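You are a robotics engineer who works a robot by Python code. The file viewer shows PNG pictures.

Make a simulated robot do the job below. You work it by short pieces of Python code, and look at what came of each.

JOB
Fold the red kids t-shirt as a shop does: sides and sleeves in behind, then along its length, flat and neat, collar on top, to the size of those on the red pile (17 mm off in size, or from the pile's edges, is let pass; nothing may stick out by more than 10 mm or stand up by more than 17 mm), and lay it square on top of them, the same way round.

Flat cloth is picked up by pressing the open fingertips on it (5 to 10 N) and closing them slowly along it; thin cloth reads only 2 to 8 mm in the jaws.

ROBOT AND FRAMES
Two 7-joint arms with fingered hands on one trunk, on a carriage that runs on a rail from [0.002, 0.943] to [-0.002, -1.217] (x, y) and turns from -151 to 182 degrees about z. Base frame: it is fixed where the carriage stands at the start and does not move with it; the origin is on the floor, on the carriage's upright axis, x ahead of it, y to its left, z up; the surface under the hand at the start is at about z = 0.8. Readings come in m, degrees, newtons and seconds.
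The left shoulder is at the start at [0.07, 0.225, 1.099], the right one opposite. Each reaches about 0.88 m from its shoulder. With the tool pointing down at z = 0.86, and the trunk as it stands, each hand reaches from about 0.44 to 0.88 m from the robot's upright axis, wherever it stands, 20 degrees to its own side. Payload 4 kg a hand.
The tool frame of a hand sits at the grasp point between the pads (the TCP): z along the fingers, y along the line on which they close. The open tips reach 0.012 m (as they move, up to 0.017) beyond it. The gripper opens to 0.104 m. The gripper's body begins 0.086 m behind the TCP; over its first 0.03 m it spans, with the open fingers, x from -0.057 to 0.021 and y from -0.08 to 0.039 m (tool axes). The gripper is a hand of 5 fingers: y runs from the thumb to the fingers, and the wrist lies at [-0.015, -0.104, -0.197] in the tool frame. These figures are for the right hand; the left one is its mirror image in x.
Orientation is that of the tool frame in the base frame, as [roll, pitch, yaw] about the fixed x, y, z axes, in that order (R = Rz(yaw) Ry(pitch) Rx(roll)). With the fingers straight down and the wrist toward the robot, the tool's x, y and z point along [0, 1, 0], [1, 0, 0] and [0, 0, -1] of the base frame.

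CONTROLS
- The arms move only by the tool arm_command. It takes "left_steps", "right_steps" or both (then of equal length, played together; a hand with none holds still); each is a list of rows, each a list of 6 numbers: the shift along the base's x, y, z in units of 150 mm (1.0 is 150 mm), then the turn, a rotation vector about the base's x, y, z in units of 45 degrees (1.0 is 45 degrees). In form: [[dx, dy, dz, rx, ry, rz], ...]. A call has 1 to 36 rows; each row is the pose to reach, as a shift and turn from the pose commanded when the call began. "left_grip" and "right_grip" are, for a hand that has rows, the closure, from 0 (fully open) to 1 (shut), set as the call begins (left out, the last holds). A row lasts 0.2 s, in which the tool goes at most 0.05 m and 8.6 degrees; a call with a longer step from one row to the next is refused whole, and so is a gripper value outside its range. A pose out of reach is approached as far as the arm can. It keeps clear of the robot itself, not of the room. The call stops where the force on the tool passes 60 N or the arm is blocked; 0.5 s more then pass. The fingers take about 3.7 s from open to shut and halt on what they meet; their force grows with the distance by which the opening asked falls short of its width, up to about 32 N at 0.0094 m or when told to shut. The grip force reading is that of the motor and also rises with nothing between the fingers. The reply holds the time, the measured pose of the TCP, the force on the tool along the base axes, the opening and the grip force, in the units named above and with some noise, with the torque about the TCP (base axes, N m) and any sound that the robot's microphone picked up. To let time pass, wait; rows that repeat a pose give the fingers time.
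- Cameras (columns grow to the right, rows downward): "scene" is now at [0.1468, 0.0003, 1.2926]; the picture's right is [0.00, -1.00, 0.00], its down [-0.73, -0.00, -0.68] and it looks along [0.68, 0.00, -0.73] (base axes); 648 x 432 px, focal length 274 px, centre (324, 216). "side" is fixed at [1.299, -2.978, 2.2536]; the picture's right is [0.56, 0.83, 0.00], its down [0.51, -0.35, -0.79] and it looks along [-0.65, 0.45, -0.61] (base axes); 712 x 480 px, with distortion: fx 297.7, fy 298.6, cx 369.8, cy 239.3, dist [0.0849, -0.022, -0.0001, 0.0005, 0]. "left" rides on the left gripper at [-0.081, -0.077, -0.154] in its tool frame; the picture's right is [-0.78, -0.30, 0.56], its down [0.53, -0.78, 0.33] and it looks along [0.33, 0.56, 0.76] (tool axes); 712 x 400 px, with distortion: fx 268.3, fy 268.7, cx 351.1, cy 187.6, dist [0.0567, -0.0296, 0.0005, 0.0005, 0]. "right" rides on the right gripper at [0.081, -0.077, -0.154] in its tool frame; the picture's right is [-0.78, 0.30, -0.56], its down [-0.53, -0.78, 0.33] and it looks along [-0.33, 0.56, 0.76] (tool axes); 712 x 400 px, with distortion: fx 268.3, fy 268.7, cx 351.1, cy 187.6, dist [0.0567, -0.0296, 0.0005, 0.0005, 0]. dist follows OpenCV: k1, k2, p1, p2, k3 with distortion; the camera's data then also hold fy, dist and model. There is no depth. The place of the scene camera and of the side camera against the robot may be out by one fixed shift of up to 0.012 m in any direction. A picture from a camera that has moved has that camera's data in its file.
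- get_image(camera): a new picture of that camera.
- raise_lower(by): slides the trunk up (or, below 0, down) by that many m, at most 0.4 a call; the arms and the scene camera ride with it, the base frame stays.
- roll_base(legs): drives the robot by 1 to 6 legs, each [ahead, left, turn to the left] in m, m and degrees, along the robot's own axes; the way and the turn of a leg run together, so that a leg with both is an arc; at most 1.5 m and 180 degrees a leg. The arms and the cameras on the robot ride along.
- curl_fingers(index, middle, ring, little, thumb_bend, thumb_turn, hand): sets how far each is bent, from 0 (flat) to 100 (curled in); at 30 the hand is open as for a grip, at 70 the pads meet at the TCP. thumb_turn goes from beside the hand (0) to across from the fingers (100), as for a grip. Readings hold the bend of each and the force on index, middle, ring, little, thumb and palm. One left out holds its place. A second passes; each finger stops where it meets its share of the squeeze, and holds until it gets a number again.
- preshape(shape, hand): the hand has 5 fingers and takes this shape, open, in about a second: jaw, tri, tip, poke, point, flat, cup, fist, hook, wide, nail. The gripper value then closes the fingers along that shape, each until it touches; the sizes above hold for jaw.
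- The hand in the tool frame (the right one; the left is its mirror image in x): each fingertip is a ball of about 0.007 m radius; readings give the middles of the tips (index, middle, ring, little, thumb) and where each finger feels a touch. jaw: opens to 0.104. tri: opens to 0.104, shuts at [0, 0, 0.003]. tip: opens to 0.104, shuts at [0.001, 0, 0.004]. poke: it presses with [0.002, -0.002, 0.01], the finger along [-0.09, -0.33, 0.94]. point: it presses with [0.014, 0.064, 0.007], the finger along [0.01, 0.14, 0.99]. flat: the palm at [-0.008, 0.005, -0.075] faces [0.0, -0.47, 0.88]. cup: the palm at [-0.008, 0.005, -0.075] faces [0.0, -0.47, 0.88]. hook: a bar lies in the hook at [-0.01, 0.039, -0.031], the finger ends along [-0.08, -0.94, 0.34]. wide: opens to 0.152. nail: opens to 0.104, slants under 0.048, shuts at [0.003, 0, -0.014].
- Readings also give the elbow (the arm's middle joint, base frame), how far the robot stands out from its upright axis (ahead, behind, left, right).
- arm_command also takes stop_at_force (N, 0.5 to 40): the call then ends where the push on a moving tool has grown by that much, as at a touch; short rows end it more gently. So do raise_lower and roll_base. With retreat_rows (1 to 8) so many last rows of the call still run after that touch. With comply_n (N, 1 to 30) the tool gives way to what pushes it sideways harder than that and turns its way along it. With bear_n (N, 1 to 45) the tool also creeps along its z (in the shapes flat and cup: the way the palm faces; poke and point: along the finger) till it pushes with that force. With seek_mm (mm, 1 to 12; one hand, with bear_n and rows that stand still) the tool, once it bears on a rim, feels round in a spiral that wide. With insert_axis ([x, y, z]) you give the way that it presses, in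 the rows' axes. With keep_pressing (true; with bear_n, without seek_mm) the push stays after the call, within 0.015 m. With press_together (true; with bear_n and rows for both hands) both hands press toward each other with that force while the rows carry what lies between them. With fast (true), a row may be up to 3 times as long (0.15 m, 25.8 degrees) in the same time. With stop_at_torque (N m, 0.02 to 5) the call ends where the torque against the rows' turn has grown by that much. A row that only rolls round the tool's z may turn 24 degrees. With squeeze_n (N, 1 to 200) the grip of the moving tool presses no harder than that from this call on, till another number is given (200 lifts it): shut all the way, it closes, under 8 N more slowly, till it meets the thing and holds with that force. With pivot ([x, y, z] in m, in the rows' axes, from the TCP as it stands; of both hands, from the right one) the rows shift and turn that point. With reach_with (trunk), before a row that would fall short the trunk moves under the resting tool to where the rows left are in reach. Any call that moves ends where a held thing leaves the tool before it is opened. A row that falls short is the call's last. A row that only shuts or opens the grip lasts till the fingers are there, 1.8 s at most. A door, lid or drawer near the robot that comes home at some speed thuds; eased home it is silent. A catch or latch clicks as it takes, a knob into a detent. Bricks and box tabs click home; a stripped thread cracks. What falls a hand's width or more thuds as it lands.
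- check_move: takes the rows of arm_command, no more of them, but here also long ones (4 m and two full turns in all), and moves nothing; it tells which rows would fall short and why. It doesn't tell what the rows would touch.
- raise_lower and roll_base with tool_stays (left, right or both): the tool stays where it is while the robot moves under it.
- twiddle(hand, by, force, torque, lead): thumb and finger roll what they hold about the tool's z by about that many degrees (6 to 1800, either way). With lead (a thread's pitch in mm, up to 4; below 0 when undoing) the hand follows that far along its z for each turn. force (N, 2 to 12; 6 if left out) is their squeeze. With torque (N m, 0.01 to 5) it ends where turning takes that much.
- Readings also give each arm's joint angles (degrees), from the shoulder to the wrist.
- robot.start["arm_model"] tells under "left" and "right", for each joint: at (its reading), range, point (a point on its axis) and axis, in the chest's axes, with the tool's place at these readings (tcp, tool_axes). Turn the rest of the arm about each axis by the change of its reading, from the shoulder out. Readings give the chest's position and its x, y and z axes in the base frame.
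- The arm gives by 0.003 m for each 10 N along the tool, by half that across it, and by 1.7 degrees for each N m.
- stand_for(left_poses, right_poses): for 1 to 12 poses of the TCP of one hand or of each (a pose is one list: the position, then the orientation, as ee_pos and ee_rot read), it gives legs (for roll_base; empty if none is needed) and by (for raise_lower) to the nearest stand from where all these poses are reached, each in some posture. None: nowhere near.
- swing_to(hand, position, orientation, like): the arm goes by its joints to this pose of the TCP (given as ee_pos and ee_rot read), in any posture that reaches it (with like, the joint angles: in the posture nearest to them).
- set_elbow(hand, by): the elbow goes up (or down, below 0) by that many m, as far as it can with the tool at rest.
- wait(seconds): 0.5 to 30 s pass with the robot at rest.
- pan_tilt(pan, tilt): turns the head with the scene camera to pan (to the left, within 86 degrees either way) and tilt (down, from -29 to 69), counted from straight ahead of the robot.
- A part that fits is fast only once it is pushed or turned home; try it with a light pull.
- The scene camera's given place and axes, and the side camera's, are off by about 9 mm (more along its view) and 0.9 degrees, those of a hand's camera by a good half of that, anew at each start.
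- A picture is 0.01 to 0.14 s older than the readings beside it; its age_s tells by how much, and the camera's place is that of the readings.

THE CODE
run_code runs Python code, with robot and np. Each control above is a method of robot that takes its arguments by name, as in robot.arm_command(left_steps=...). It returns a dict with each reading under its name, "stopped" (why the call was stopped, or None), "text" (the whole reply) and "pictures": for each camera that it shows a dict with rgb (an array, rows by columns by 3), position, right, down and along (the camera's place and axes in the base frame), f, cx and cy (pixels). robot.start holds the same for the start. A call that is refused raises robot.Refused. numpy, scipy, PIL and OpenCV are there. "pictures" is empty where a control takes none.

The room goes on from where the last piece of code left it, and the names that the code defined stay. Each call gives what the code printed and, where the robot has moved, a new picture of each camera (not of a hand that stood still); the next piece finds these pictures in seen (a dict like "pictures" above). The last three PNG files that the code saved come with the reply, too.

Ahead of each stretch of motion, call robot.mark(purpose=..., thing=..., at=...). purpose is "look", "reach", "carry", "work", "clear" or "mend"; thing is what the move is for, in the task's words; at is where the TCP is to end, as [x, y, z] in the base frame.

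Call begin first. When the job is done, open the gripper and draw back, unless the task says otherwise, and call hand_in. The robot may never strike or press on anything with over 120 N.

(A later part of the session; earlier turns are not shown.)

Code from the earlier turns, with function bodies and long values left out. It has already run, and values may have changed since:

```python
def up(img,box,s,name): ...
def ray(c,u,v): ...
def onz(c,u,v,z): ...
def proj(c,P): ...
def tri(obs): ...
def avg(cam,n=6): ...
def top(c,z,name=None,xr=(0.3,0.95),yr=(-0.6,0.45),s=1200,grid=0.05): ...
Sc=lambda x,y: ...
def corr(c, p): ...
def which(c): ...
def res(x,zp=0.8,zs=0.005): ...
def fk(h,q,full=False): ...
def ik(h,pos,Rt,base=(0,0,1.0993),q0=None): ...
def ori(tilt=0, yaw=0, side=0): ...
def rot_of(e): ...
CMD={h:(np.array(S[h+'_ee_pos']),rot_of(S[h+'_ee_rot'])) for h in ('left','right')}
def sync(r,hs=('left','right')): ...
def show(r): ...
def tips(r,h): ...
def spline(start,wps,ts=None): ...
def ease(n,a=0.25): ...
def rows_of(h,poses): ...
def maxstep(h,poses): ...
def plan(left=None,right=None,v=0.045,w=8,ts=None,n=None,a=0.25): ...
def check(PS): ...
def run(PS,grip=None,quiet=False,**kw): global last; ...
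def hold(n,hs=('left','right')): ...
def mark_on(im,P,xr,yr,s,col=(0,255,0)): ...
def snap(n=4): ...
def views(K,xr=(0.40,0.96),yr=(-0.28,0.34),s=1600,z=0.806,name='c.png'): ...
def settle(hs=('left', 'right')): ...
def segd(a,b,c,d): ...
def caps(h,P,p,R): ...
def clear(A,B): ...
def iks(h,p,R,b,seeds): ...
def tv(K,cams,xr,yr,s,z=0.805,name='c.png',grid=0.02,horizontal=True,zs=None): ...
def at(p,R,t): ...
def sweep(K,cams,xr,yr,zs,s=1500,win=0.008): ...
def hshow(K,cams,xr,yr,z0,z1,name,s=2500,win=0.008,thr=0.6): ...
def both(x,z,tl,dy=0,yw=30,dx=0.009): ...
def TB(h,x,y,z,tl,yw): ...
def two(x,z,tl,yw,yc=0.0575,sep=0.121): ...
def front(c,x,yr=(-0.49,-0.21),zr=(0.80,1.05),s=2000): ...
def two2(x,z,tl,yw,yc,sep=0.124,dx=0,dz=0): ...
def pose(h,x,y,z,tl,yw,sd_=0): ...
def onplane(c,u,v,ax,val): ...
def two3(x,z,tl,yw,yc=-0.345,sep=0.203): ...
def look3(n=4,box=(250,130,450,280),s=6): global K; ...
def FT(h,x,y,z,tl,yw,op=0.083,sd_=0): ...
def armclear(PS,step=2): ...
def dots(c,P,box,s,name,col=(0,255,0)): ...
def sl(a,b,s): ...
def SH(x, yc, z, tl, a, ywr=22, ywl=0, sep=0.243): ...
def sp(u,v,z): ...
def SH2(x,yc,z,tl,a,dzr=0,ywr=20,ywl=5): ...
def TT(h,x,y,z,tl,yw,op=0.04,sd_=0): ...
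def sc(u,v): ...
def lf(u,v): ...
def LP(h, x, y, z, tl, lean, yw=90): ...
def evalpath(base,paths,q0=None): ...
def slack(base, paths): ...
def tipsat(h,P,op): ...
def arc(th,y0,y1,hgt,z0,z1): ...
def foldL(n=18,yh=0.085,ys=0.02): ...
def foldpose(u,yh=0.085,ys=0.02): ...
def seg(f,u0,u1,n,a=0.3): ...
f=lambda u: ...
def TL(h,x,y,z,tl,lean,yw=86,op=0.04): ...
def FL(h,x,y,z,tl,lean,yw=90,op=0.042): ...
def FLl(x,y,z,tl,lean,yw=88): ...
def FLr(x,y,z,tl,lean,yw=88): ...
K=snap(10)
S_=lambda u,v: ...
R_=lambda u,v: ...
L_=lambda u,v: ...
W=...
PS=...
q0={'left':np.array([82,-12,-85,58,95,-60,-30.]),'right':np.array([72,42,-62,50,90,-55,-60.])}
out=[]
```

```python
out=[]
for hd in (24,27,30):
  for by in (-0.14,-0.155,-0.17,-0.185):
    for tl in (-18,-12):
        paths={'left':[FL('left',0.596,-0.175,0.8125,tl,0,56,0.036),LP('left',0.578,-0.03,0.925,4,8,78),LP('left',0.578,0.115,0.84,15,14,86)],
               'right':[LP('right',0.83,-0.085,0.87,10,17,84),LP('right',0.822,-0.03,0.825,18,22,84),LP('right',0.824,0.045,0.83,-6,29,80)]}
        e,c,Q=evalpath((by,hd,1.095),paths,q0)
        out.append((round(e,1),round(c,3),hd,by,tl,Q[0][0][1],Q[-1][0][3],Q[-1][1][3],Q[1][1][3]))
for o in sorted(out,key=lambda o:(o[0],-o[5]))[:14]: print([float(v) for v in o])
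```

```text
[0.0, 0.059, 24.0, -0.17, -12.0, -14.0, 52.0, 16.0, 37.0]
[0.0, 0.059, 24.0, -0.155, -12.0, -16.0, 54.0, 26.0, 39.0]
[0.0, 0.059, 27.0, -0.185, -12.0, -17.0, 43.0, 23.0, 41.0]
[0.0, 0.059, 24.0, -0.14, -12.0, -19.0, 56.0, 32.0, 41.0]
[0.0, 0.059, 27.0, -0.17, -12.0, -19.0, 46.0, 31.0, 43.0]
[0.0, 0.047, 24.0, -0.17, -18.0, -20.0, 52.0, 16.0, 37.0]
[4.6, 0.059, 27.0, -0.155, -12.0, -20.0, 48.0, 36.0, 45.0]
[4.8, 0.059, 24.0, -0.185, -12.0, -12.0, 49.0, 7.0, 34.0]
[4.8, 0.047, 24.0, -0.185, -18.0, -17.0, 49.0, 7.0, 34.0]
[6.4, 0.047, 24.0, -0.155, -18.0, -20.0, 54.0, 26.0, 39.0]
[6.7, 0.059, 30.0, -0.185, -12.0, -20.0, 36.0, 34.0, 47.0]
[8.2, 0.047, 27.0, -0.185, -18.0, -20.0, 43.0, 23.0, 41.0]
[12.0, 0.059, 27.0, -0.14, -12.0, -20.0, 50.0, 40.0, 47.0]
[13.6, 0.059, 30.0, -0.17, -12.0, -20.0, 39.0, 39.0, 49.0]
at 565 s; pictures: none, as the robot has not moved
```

```python
PS=plan(right=[LP('right',0.82,-0.085,0.88,8,17,82)],v=0.04,w=8)
print(armclear(PS));r=run(PS)
a=np.radians(27);dy=-0.075
r=robot.roll_base(legs=[[dy*np.sin(a),dy*np.cos(a),-5.9]],tool_stays='right');last=r;sync(r);show(r)
K=snap(6)
tv(K,['scene','right','left'],(0.52,0.90),(-0.19,0.0),2600,z=0.81,name='c.png')
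up(K['left']['rgb'],(300,60,560,260),5,'a.png')
```

```text
[np.float64(0.122), np.float64(0.158), np.float64(0.213), np.float64(0.225)]
t 566.4 stopped None base [0.001, -0.0902, 29.9] chest z 1.0976
left [0.5541, 0.1056, 0.9105] [-179.5, 0.4, 32.2] F [0.1, -0.1, -0.2] w 0.0411 gf 0.0 ff [0.1, 0.1, 0.1, 0.0, 0.1, 0.0] q [79, 7, -69, 68, 91, -72, -32]
right [0.8195, -0.085, 0.8797] [172.1, 16.8, 172.3] F [1.0, 0.0, 0.3] w 0.0426 gf 0.0 ff [0.0, 0.1, 0.0, 0.0, 0.0, 0.0] q [85, 55, -90, 59, 121, -47, -68]
  > right joints allow a turn about the tool's z of: [20.0, -40.0]
t 568.7 stopped None base [-0.0005, -0.1645, 24.5] chest z 1.0977
left [0.5706, -0.0253, 0.9103] [-179.5, 0.5, 26.4] F [0.2, 0.1, -0.2] w 0.0411 gf 0.0 ff [0.1, 0.0, 0.0, 0.1, 0.0, 0.0] q [79, 7, -69, 68, 91, -72, -32]
right [0.8199, -0.0826, 0.8799] [171.9, 16.9, 172.2] F [1.1, -0.3, 0.1] w 0.0426 gf 0.1 ff [0.1, 0.0, 0.0, 0.0, 0.0, 0.0] q [87, 34, -92, 46, 121, -46, -67]
at 569 s; pictures: scene, right, left, side, c.png, a.png
```

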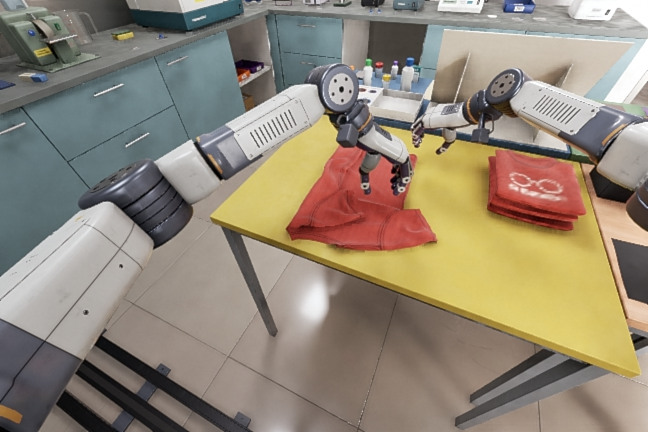

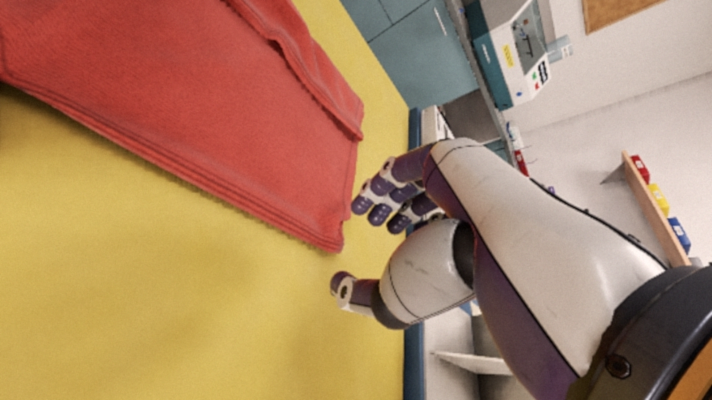

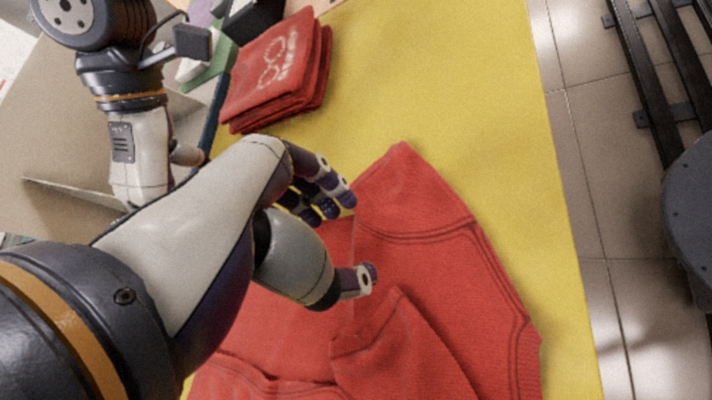

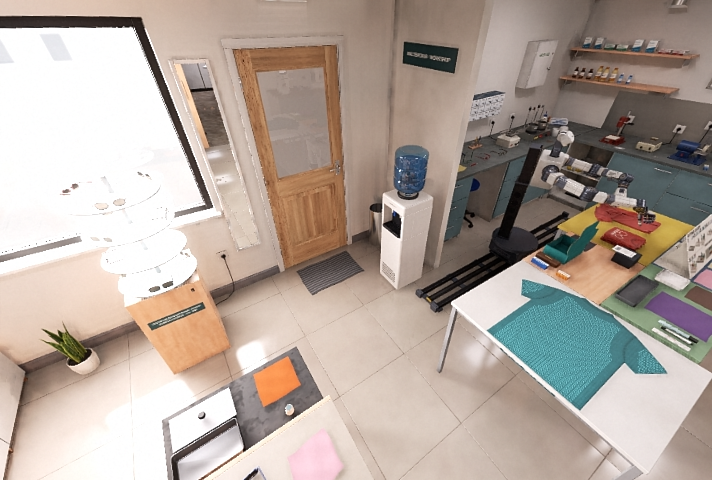

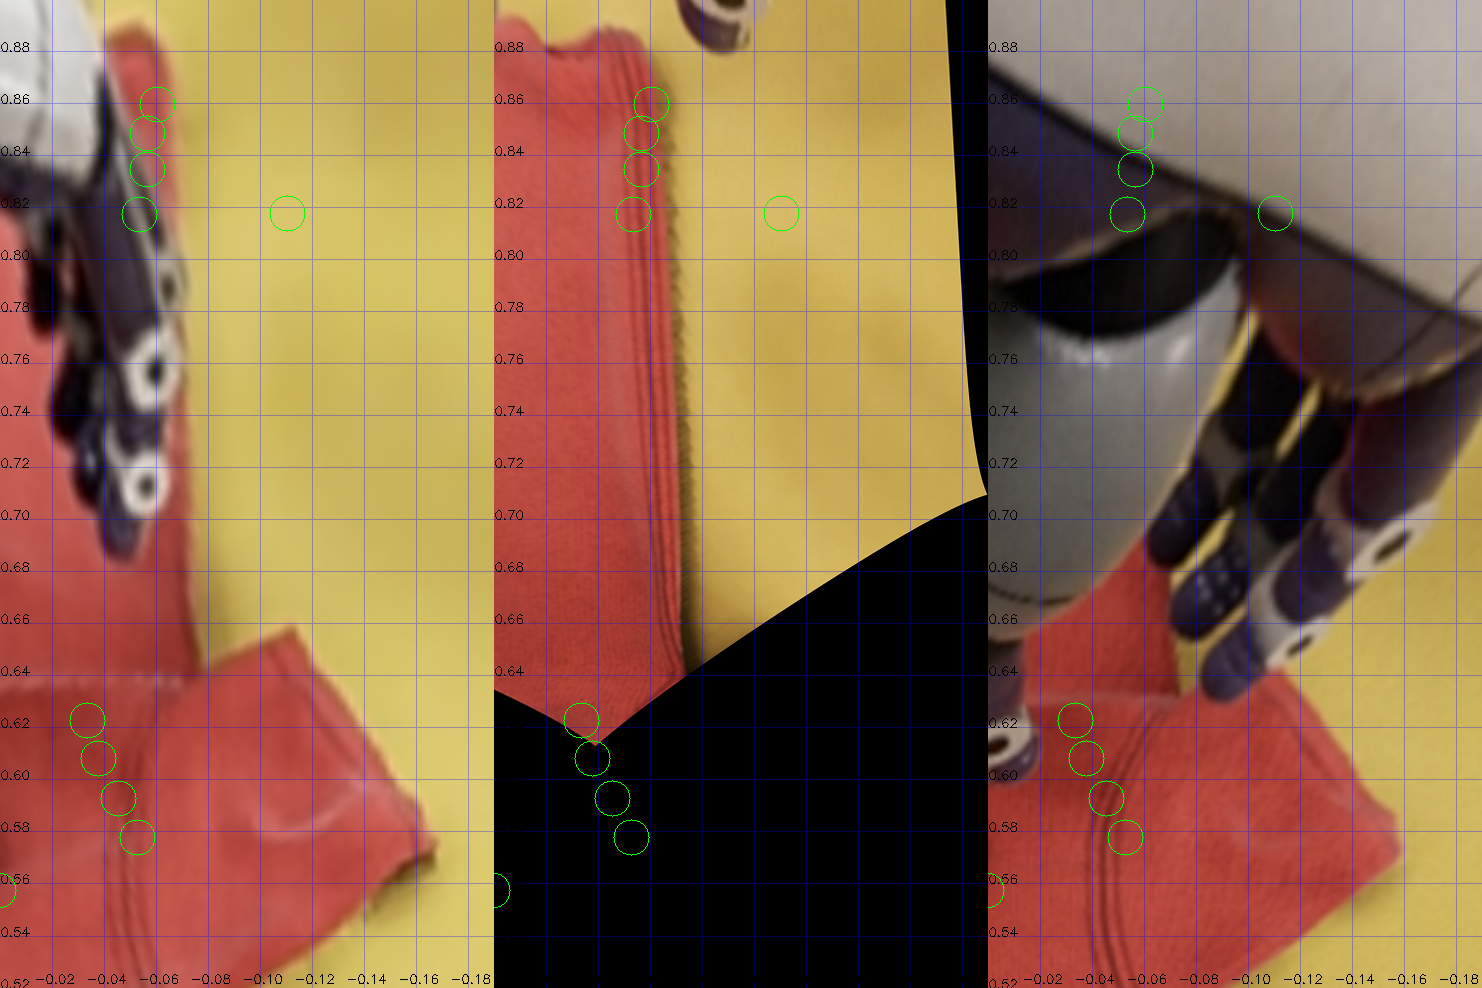

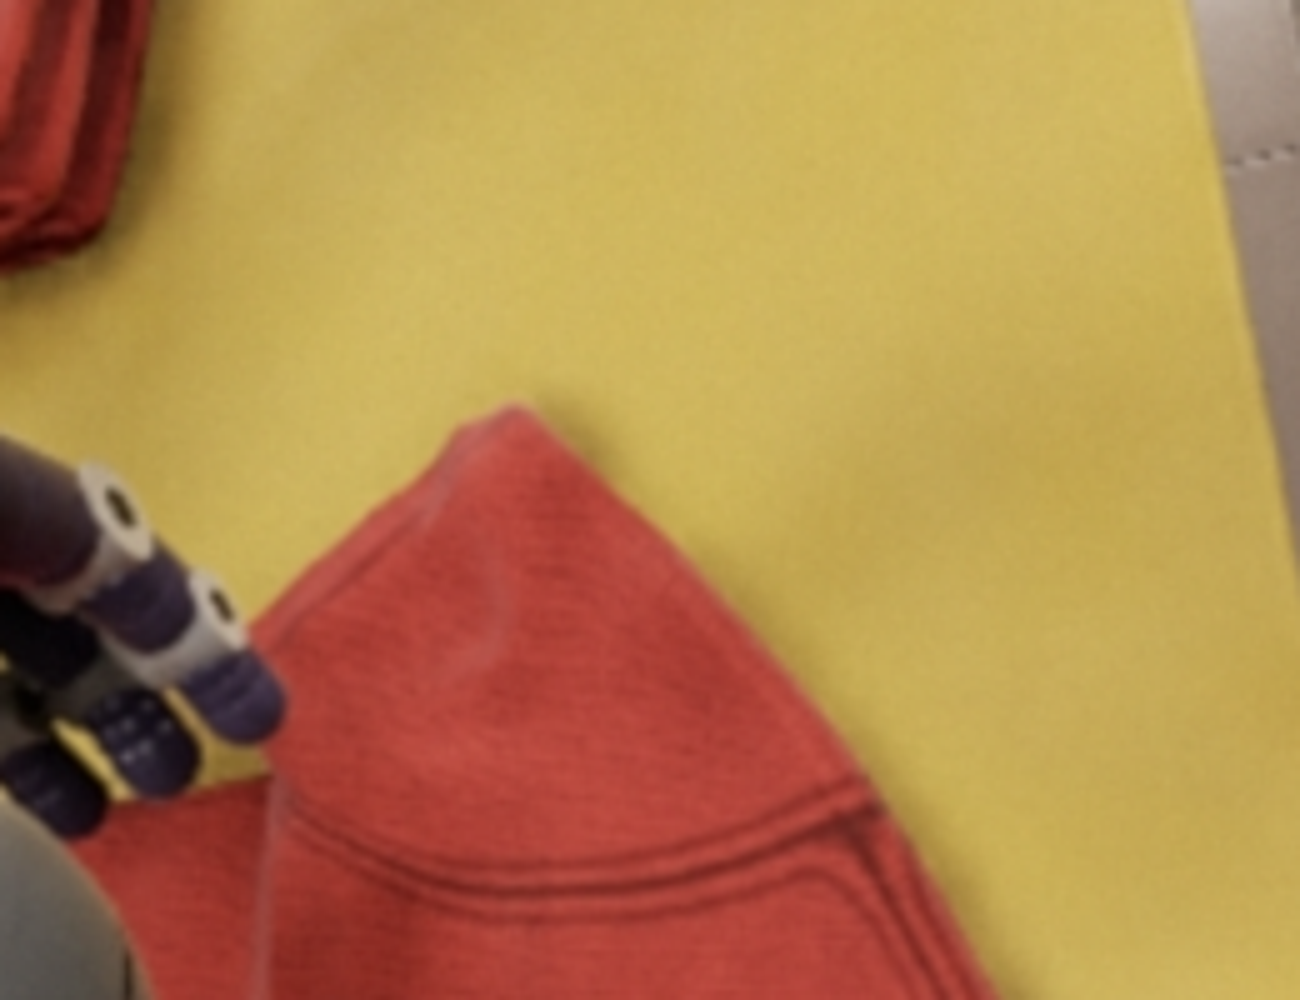

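```python
W=[FL('left',0.588,-0.14,0.862,-9,0,59,0.041),FL('left',0.592,-0.171,0.825,-14,0,57,0.041),FL('left',0.591,-0.171,0.8103,-15,0,57,0.041)]
PS=plan(left=W,v=0.028,w=7)
S2=[FL('left',0.591-0.013*s,-0.171+0.021*s,0.8103,-15-2*s,0,57,0.041) for s in ease(5)]
P2={'left':PS['left']+S2}
check(P2);print(armclear(P2,2))
print(tipsat('left',PS['left'][-1],0.041).round(4))
```

```text
13 rows: every row is in reach
left fingertips at the last pose, as now bent (base frame): [[0.571, -0.155, 0.81], [0.586, -0.146, 0.81], [0.6, -0.138, 0.814], [0.616, -0.135, 0.825], [0.547, -0.106, 0.828]]
[np.float64(0.094), np.float64(0.061), np.float64(0.047), np.float64(0.046), np.float64(0.05), np.float64(0.057), np.float64(0.063), np.float64(0.063)]
[[ 0.5841 -0.176   0.8102]
 [ 0.5984 -0.1668  0.8102]
 [ 0.6132 -0.1584  0.814 ]
 [ 0.5593 -0.1268  0.8259]]
at 569 s; pictures: scene, side
```

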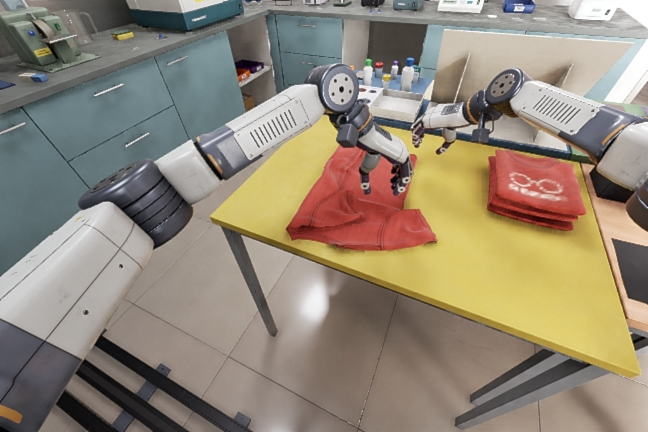

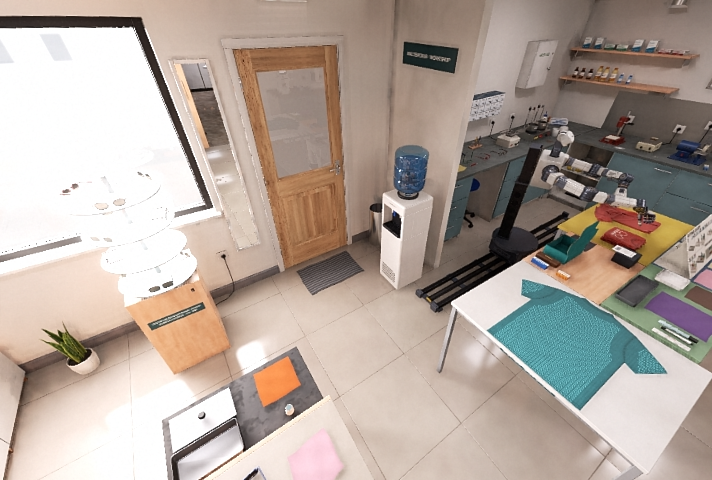

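```python
r=run(P2)
look3(4,(330,170,490,270),8)
print(np.round(tips(last,'left'),4))
```

```text
t 571.5 stopped None base [-0.0006, -0.1647, 24.5] chest z 1.0978
left [0.5626, -0.1309, 0.8226] [-163.2, -0.2, 33.0] F [0.1, -0.5, 0.0] w 0.0411 gf 0.0 ff [0.0, 0.1, 0.0, 0.1, 0.1, 0.1] q [82, -12, -88, 55, 86, -69, -15]
right [0.82, -0.0834, 0.8798] [171.9, 16.9, 172.1] F [1.1, -0.3, -0.1] w 0.0426 gf 0.1 ff [0.0, 0.1, 0.0, 0.1, 0.0, 0.0] q [87, 34, -92, 46, 121, -46, -67]
  > left joints allow a turn about the tool's z of: [20.0, -70.0]
[[ 0.5717 -0.1554  0.8108]
 [ 0.5859 -0.1465  0.8104]
 [ 0.6007 -0.138   0.814 ]
 [ 0.6165 -0.1347  0.8247]
 [ 0.5466 -0.1067  0.8281]]
at 572 s; pictures: scene, left, side, a.png, l.png, r.png
```

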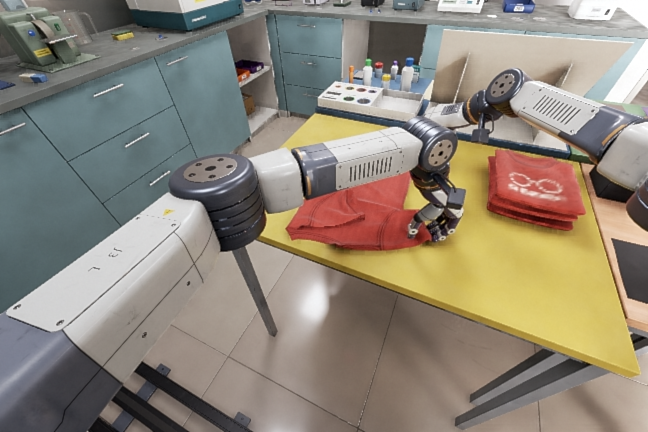

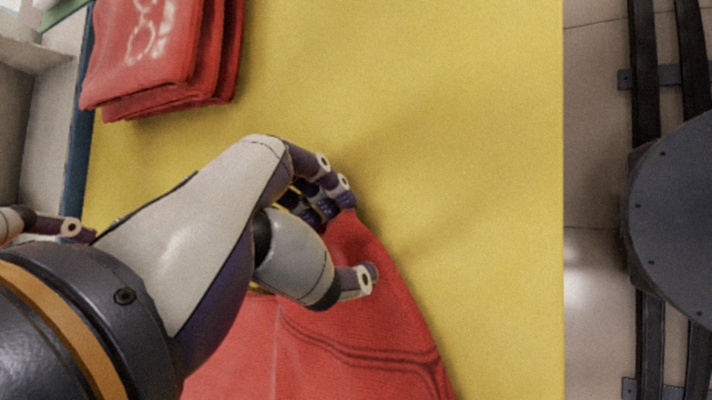

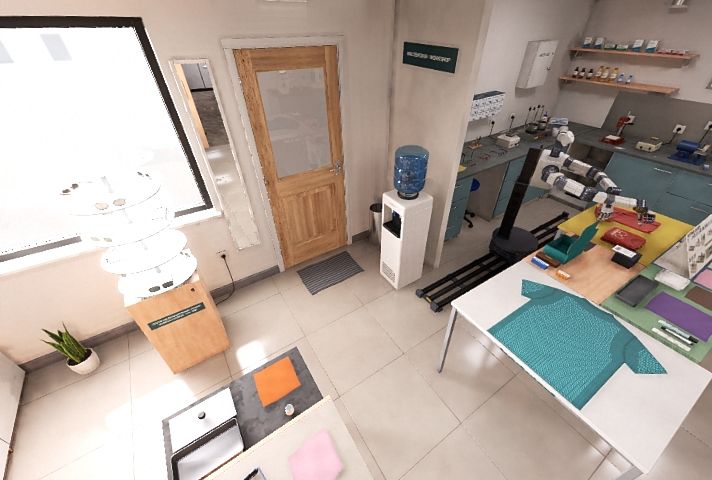

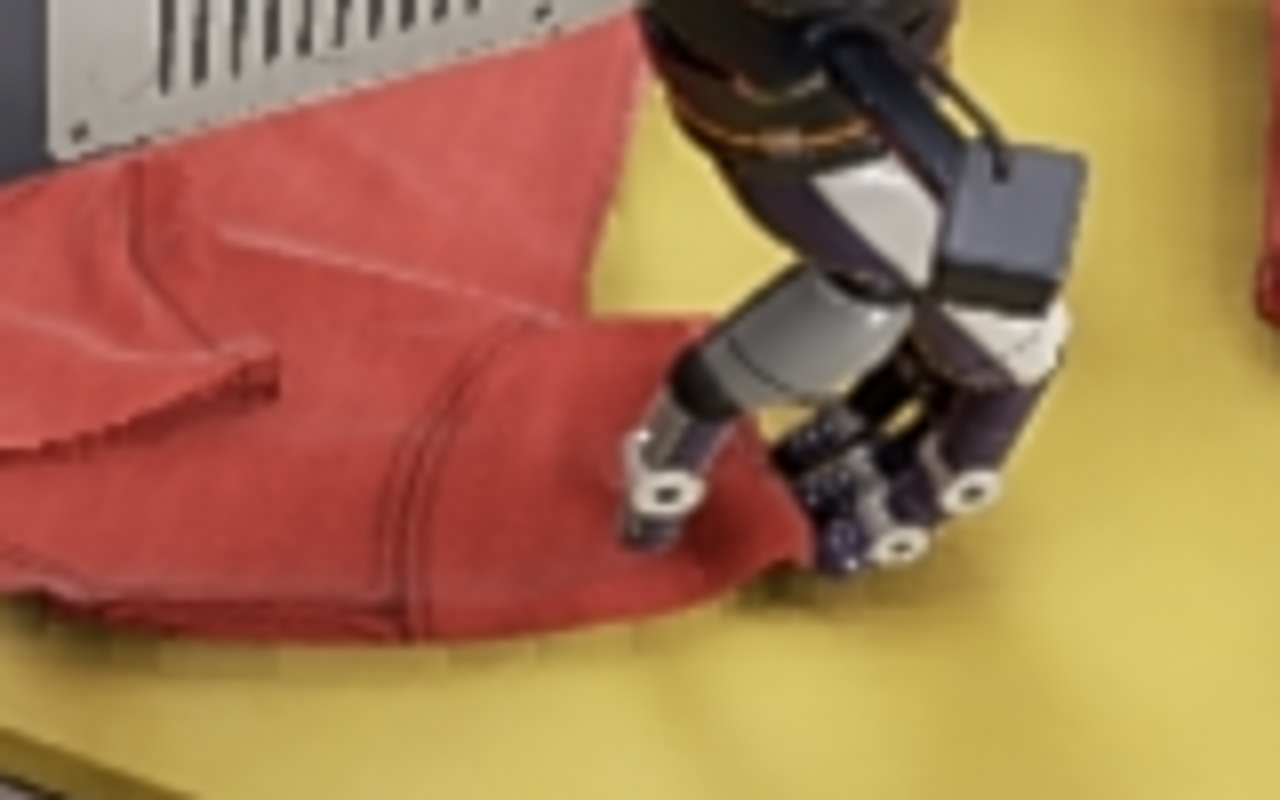

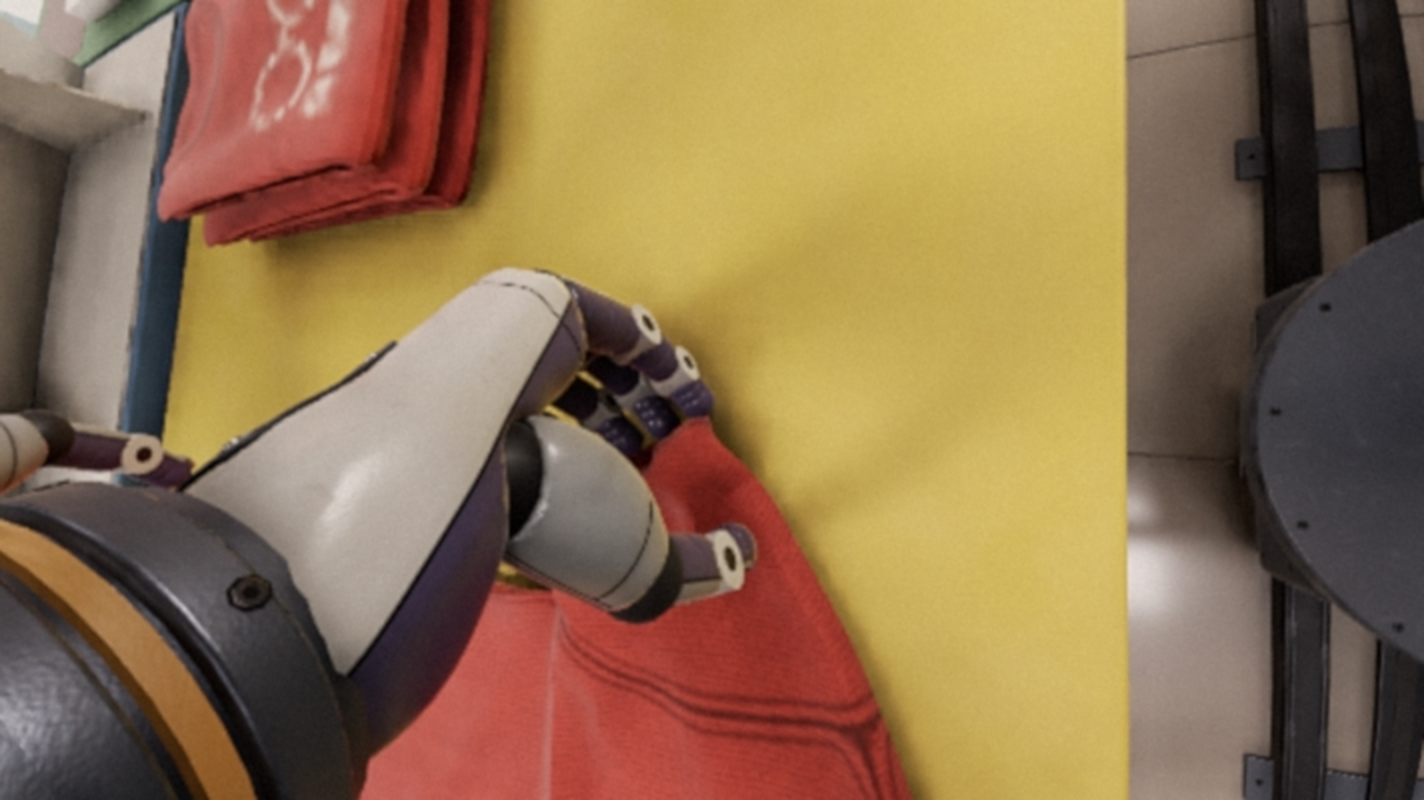

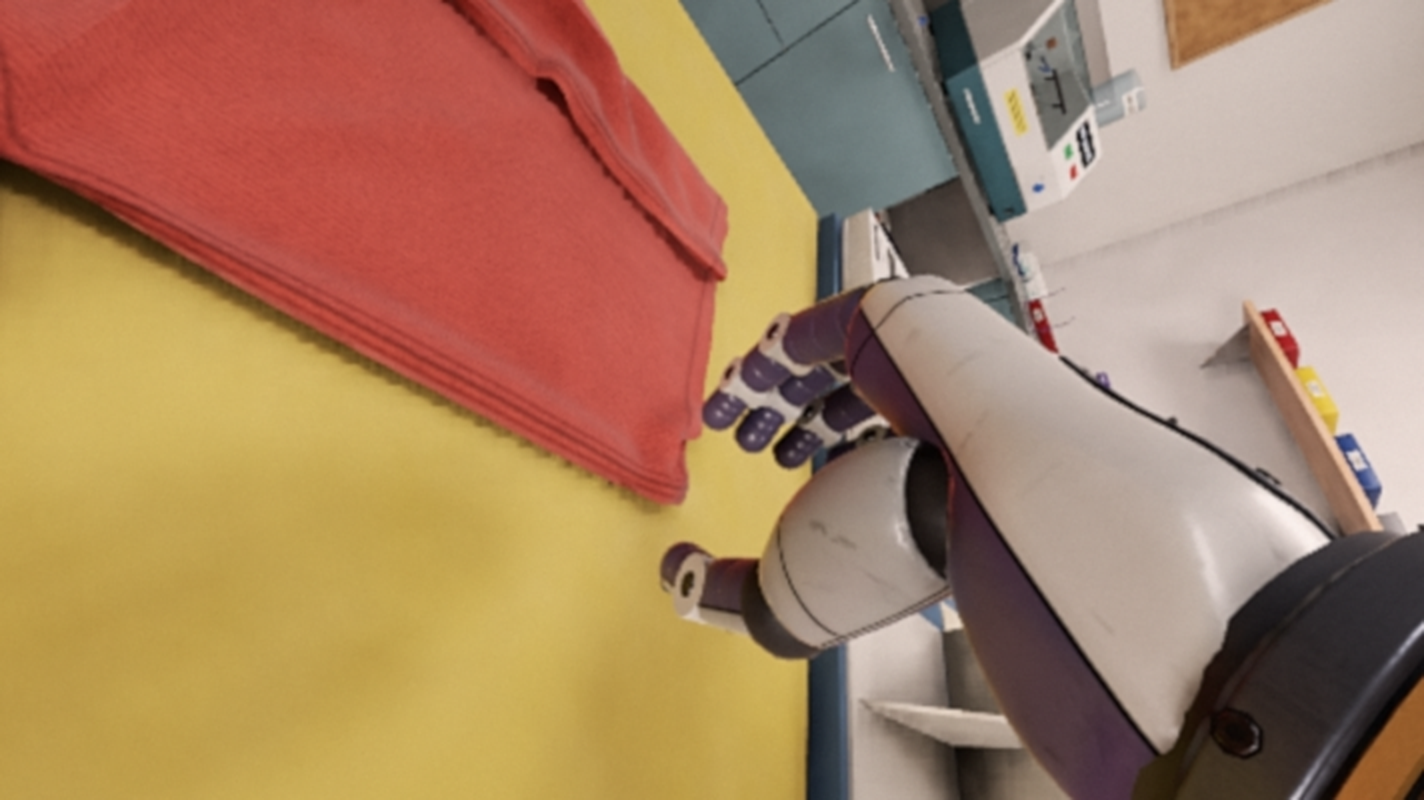

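```python
PS=plan(left=[FL('left',0.579,-0.151,0.8112,-7,0,57,0.022),FL('left',0.579,-0.151,0.8105,-2,0,57,0.02)],n=6,ts=[0,0.7,1])
r=run(PS,grip={'left':0.81})
r=run(hold(3,('left',)),bear_n=6.5)
r=run(hold(7,('left',)),grip={'left':1},bear_n=6.5)
CMD['left']=(CMD['left'][0]-[0,0,0.002],CMD['left'][1])
robot.mark(purpose='work',thing='right sleeve of the red t-shirt',at=[0.572,-0.035,0.92])
PS=plan(left=[LP('left',0.570,-0.131,0.84,-1,1,60),LP('left',0.572,-0.108,0.872,1,3,65)],v=0.014,w=6)
r=run(PS)
look3(4,(270,150,470,280),7)
tv(K,['scene','right','left'],(0.42,0.92),(-0.18,0.22),1330,z=0.808,name='c.png')
up(K['scene']['rgb'],(270,150,470,280),7,'r.png')
```

```text
t 573.2 stopped None base [-0.0006, -0.1647, 24.5] chest z 1.0973
left [0.5678, -0.1383, 0.8148] [-178.1, -0.1, 33.0] F [0.4, -0.3, -0.1] w 0.0147 gf 1.7 ff [0.0, 0.0, 0.0, 0.0, 0.1, 0.0] q [77, -4, -86, 66, 84, -55, -14]
right [0.8199, -0.0834, 0.8799] [171.9, 16.9, 172.1] F [1.2, -0.4, 0.0] w 0.0426 gf 0.1 ff [0.1, 0.0, 0.0, 0.0, 0.0, 0.1] q [87, 34, -92, 46, 121, -46, -67]
  > left joints allow a turn about the tool's z of: [40.0, -90.0]
t 574.1 stopped None base [-0.0006, -0.1647, 24.5] chest z 1.0975
left [0.5678, -0.1389, 0.8119] [-178.1, -0.2, 33.0] F [0.2, 0.4, 7.0] w 0.012 gf 0.6 ff [1.4, 0.0, 0.0, 0.0, 0.0, 0.0] q [77, -4, -86, 66, 84, -55, -14]
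right [0.8194, -0.0834, 0.8806] [171.9, 17.0, 172.1] F [1.1, -0.4, 0.1] w 0.0426 gf 0.0 ff [0.0, 0.1, 0.0, 0.1, 0.0, 0.0] q [87, 34, -92, 46, 121, -46, -67]
  > left joints allow a turn about the tool's z of: [40.0, -90.0]
t 576.3 stopped None base [-0.0006, -0.1647, 24.5] chest z 1.0973
left [0.5676, -0.1385, 0.8115] [-178.3, -0.2, 33.0] F [1.5, 0.1, 5.6] w 0.003 gf 31.3 ff [3.9, 0.1, 0.1, 0.0, 0.1, 0.0] q [77, -4, -86, 66, 84, -55, -14]
right [0.8197, -0.0835, 0.8801] [171.9, 16.9, 172.1] F [1.2, -0.5, 0.0] w 0.0426 gf 0.1 ff [0.0, 0.1, 0.0, 0.0, 0.1, 0.0] q [87, 34, -92, 46, 121, -46, -67]
  > left joints allow a turn about the tool's z of: [40.0, -90.0]
t 578.2 stopped None base [-0.0006, -0.1647, 24.5] chest z 1.098
left [0.5722, -0.1081, 0.8706] [179.4, -3.1, 24.8] F [0.2, -0.1, -0.1] w 0.0 gf 32.3 ff [0.1, 0.0, 0.0, 0.0, 0.0, 0.0] q [81, 1, -82, 69, 92, -58, -27]
right [0.82, -0.0835, 0.8798] [171.9, 16.9, 172.1] F [0.9, -0.7, 0.1] w 0.0426 gf 0.0 ff [0.0, 0.0, 0.1, 0.0, 0.0, 0.1] q [87, 34, -92, 46, 121, -46, -67]
  > left joints allow a turn about the tool's z of: [40.0, -120.0]
at 578 s; pictures: scene, left, side, l.png, c.png, r.png
```

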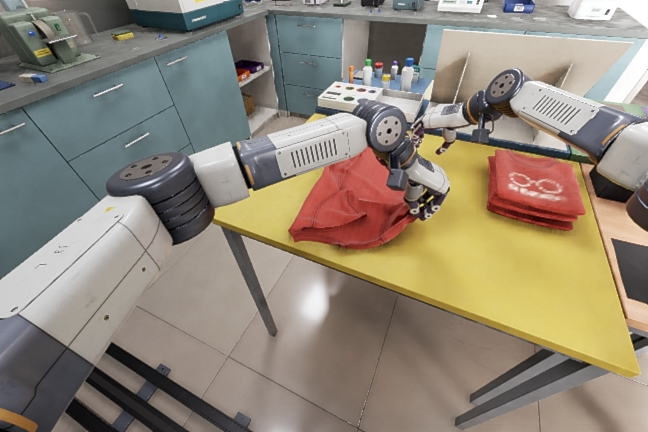

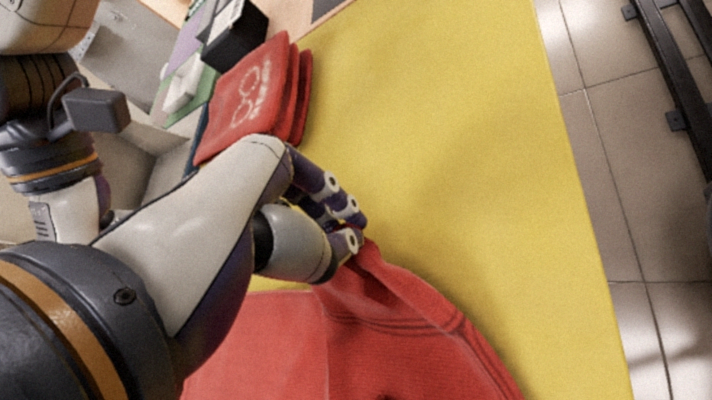

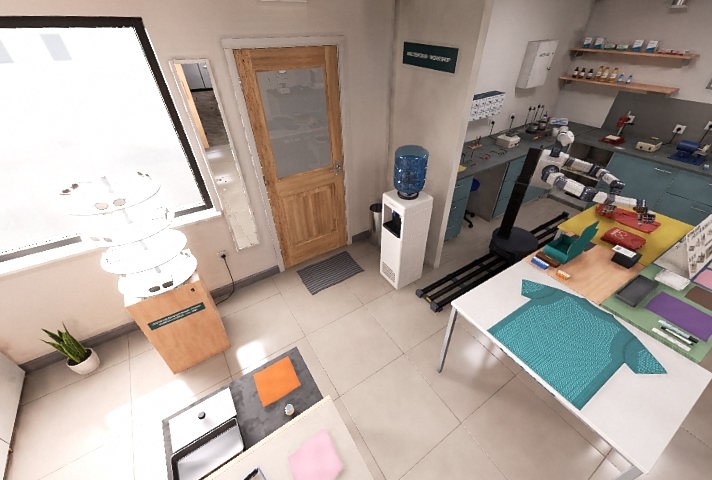

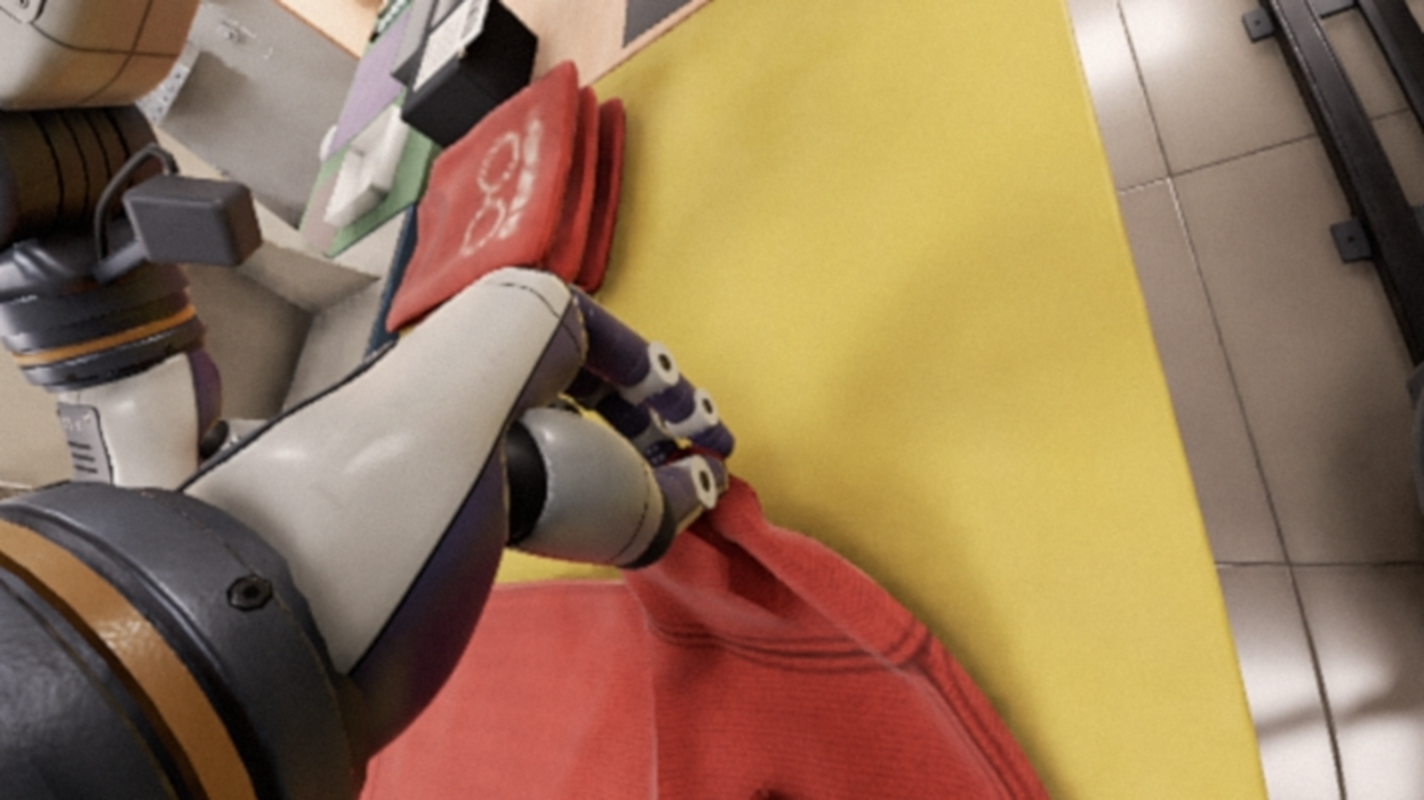

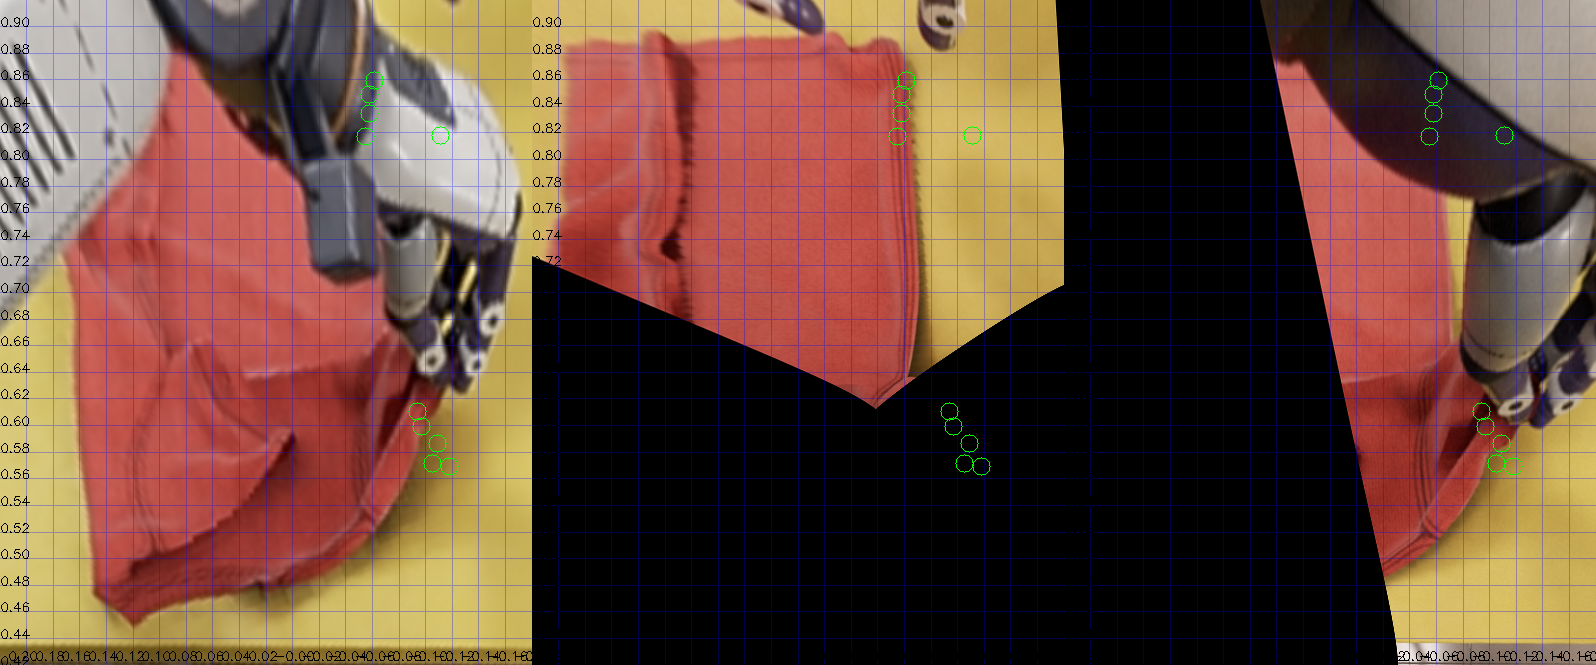

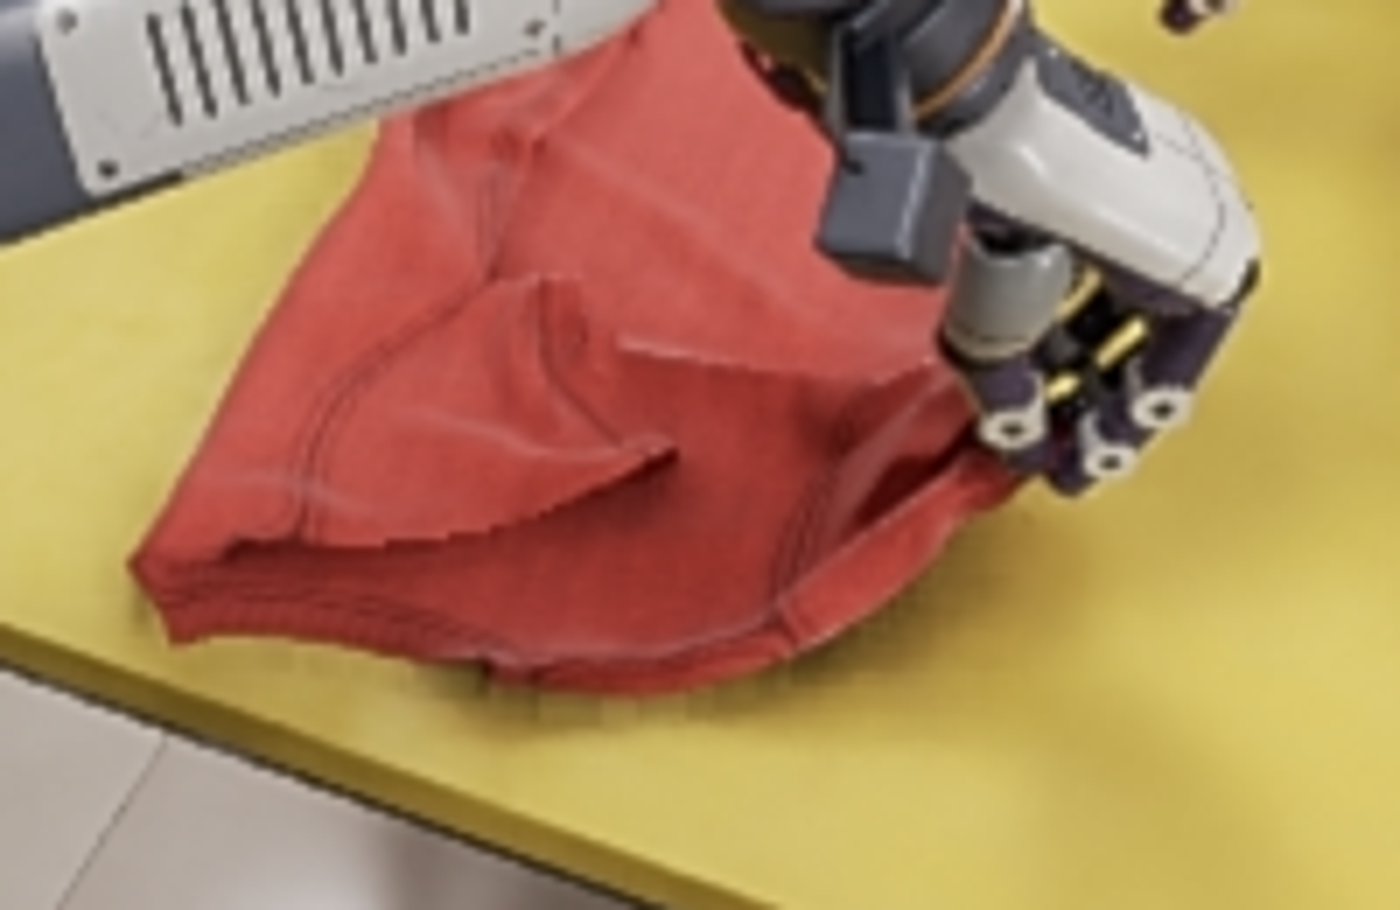

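```python
PS=plan(left=[LP('left',0.573,-0.075,0.902,3,6,71),LP('left',0.574,-0.036,0.917,5,8,77)],right=[TL('right',0.80,-0.10,0.85,14,14,85,0.043),TL('right',0.778,-0.094,0.819,20,11,86,0.043)],v=0.016,w=6)
check(PS);print(armclear(PS))
robot.mark(purpose='reach',thing='right side edge of the red t-shirt near the hem',at=[0.822,-0.03,0.82])
r=run(PS)
look3(4,(270,150,470,280),7)
tv(K,['scene','right','left'],(0.42,0.92),(-0.14,0.2),1550,z=0.807,name='c.png')
up(K['scene']['rgb'],(270,150,470,280),7,'l.png')
print(K['right']['position'],np.round(tips(last,'right'),4))
```

```text
7 rows: every row is in reach
left fingertips at the last pose, as now bent (base frame): [[0.57, -0.045, 0.91], [0.588, -0.04, 0.915], [0.601, -0.03, 0.92], [0.613, -0.029, 0.933], [0.574, -0.033, 0.914]]
right fingertips at the last pose, as now bent (base frame): [[0.773, -0.04, 0.836], [0.789, -0.041, 0.84], [0.805, -0.043, 0.847], [0.817, -0.047, 0.861], [0.778, -0.094, 0.819]]
[np.float64(0.059), np.float64(0.064), np.float64(0.081), np.float64(0.098), np.float64(0.098)]
t 580.0 stopped None base [-0.0006, -0.1647, 24.5] chest z 1.098
left [0.5736, -0.0355, 0.9157] [175.4, -7.8, 12.8] F [0.4, 0.1, 0.1] w 0.0 gf 31.8 ff [0.0, 0.1, 0.0, 0.1, 0.0, 0.1] q [81, 9, -74, 69, 101, -66, -50]
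right [0.7772, -0.0683, 0.8317] [159.9, 10.9, 175.7] F [1.2, -0.5, 0.1] w 0.0426 gf 0.0 ff [0.0, 0.1, 0.0, 0.0, 0.1, 0.0] q [74, 37, -80, 49, 132, -47, -80]
  > left joints allow a turn about the tool's z of: [50.0, -180.0]
  > right joints allow a turn about the tool's z of: [30.0, -20.0]
[ 0.66542835 -0.18558675  0.93224338] [[ 0.7718 -0.04    0.8359]
 [ 0.7897 -0.0422  0.8402]
 [ 0.8044 -0.0422  0.8471]
 [ 0.817  -0.048   0.8615]
 [ 0.7776 -0.0944  0.8195]]
at 580 s; pictures: scene, right, left, side, r.png, c.png, l.png
```

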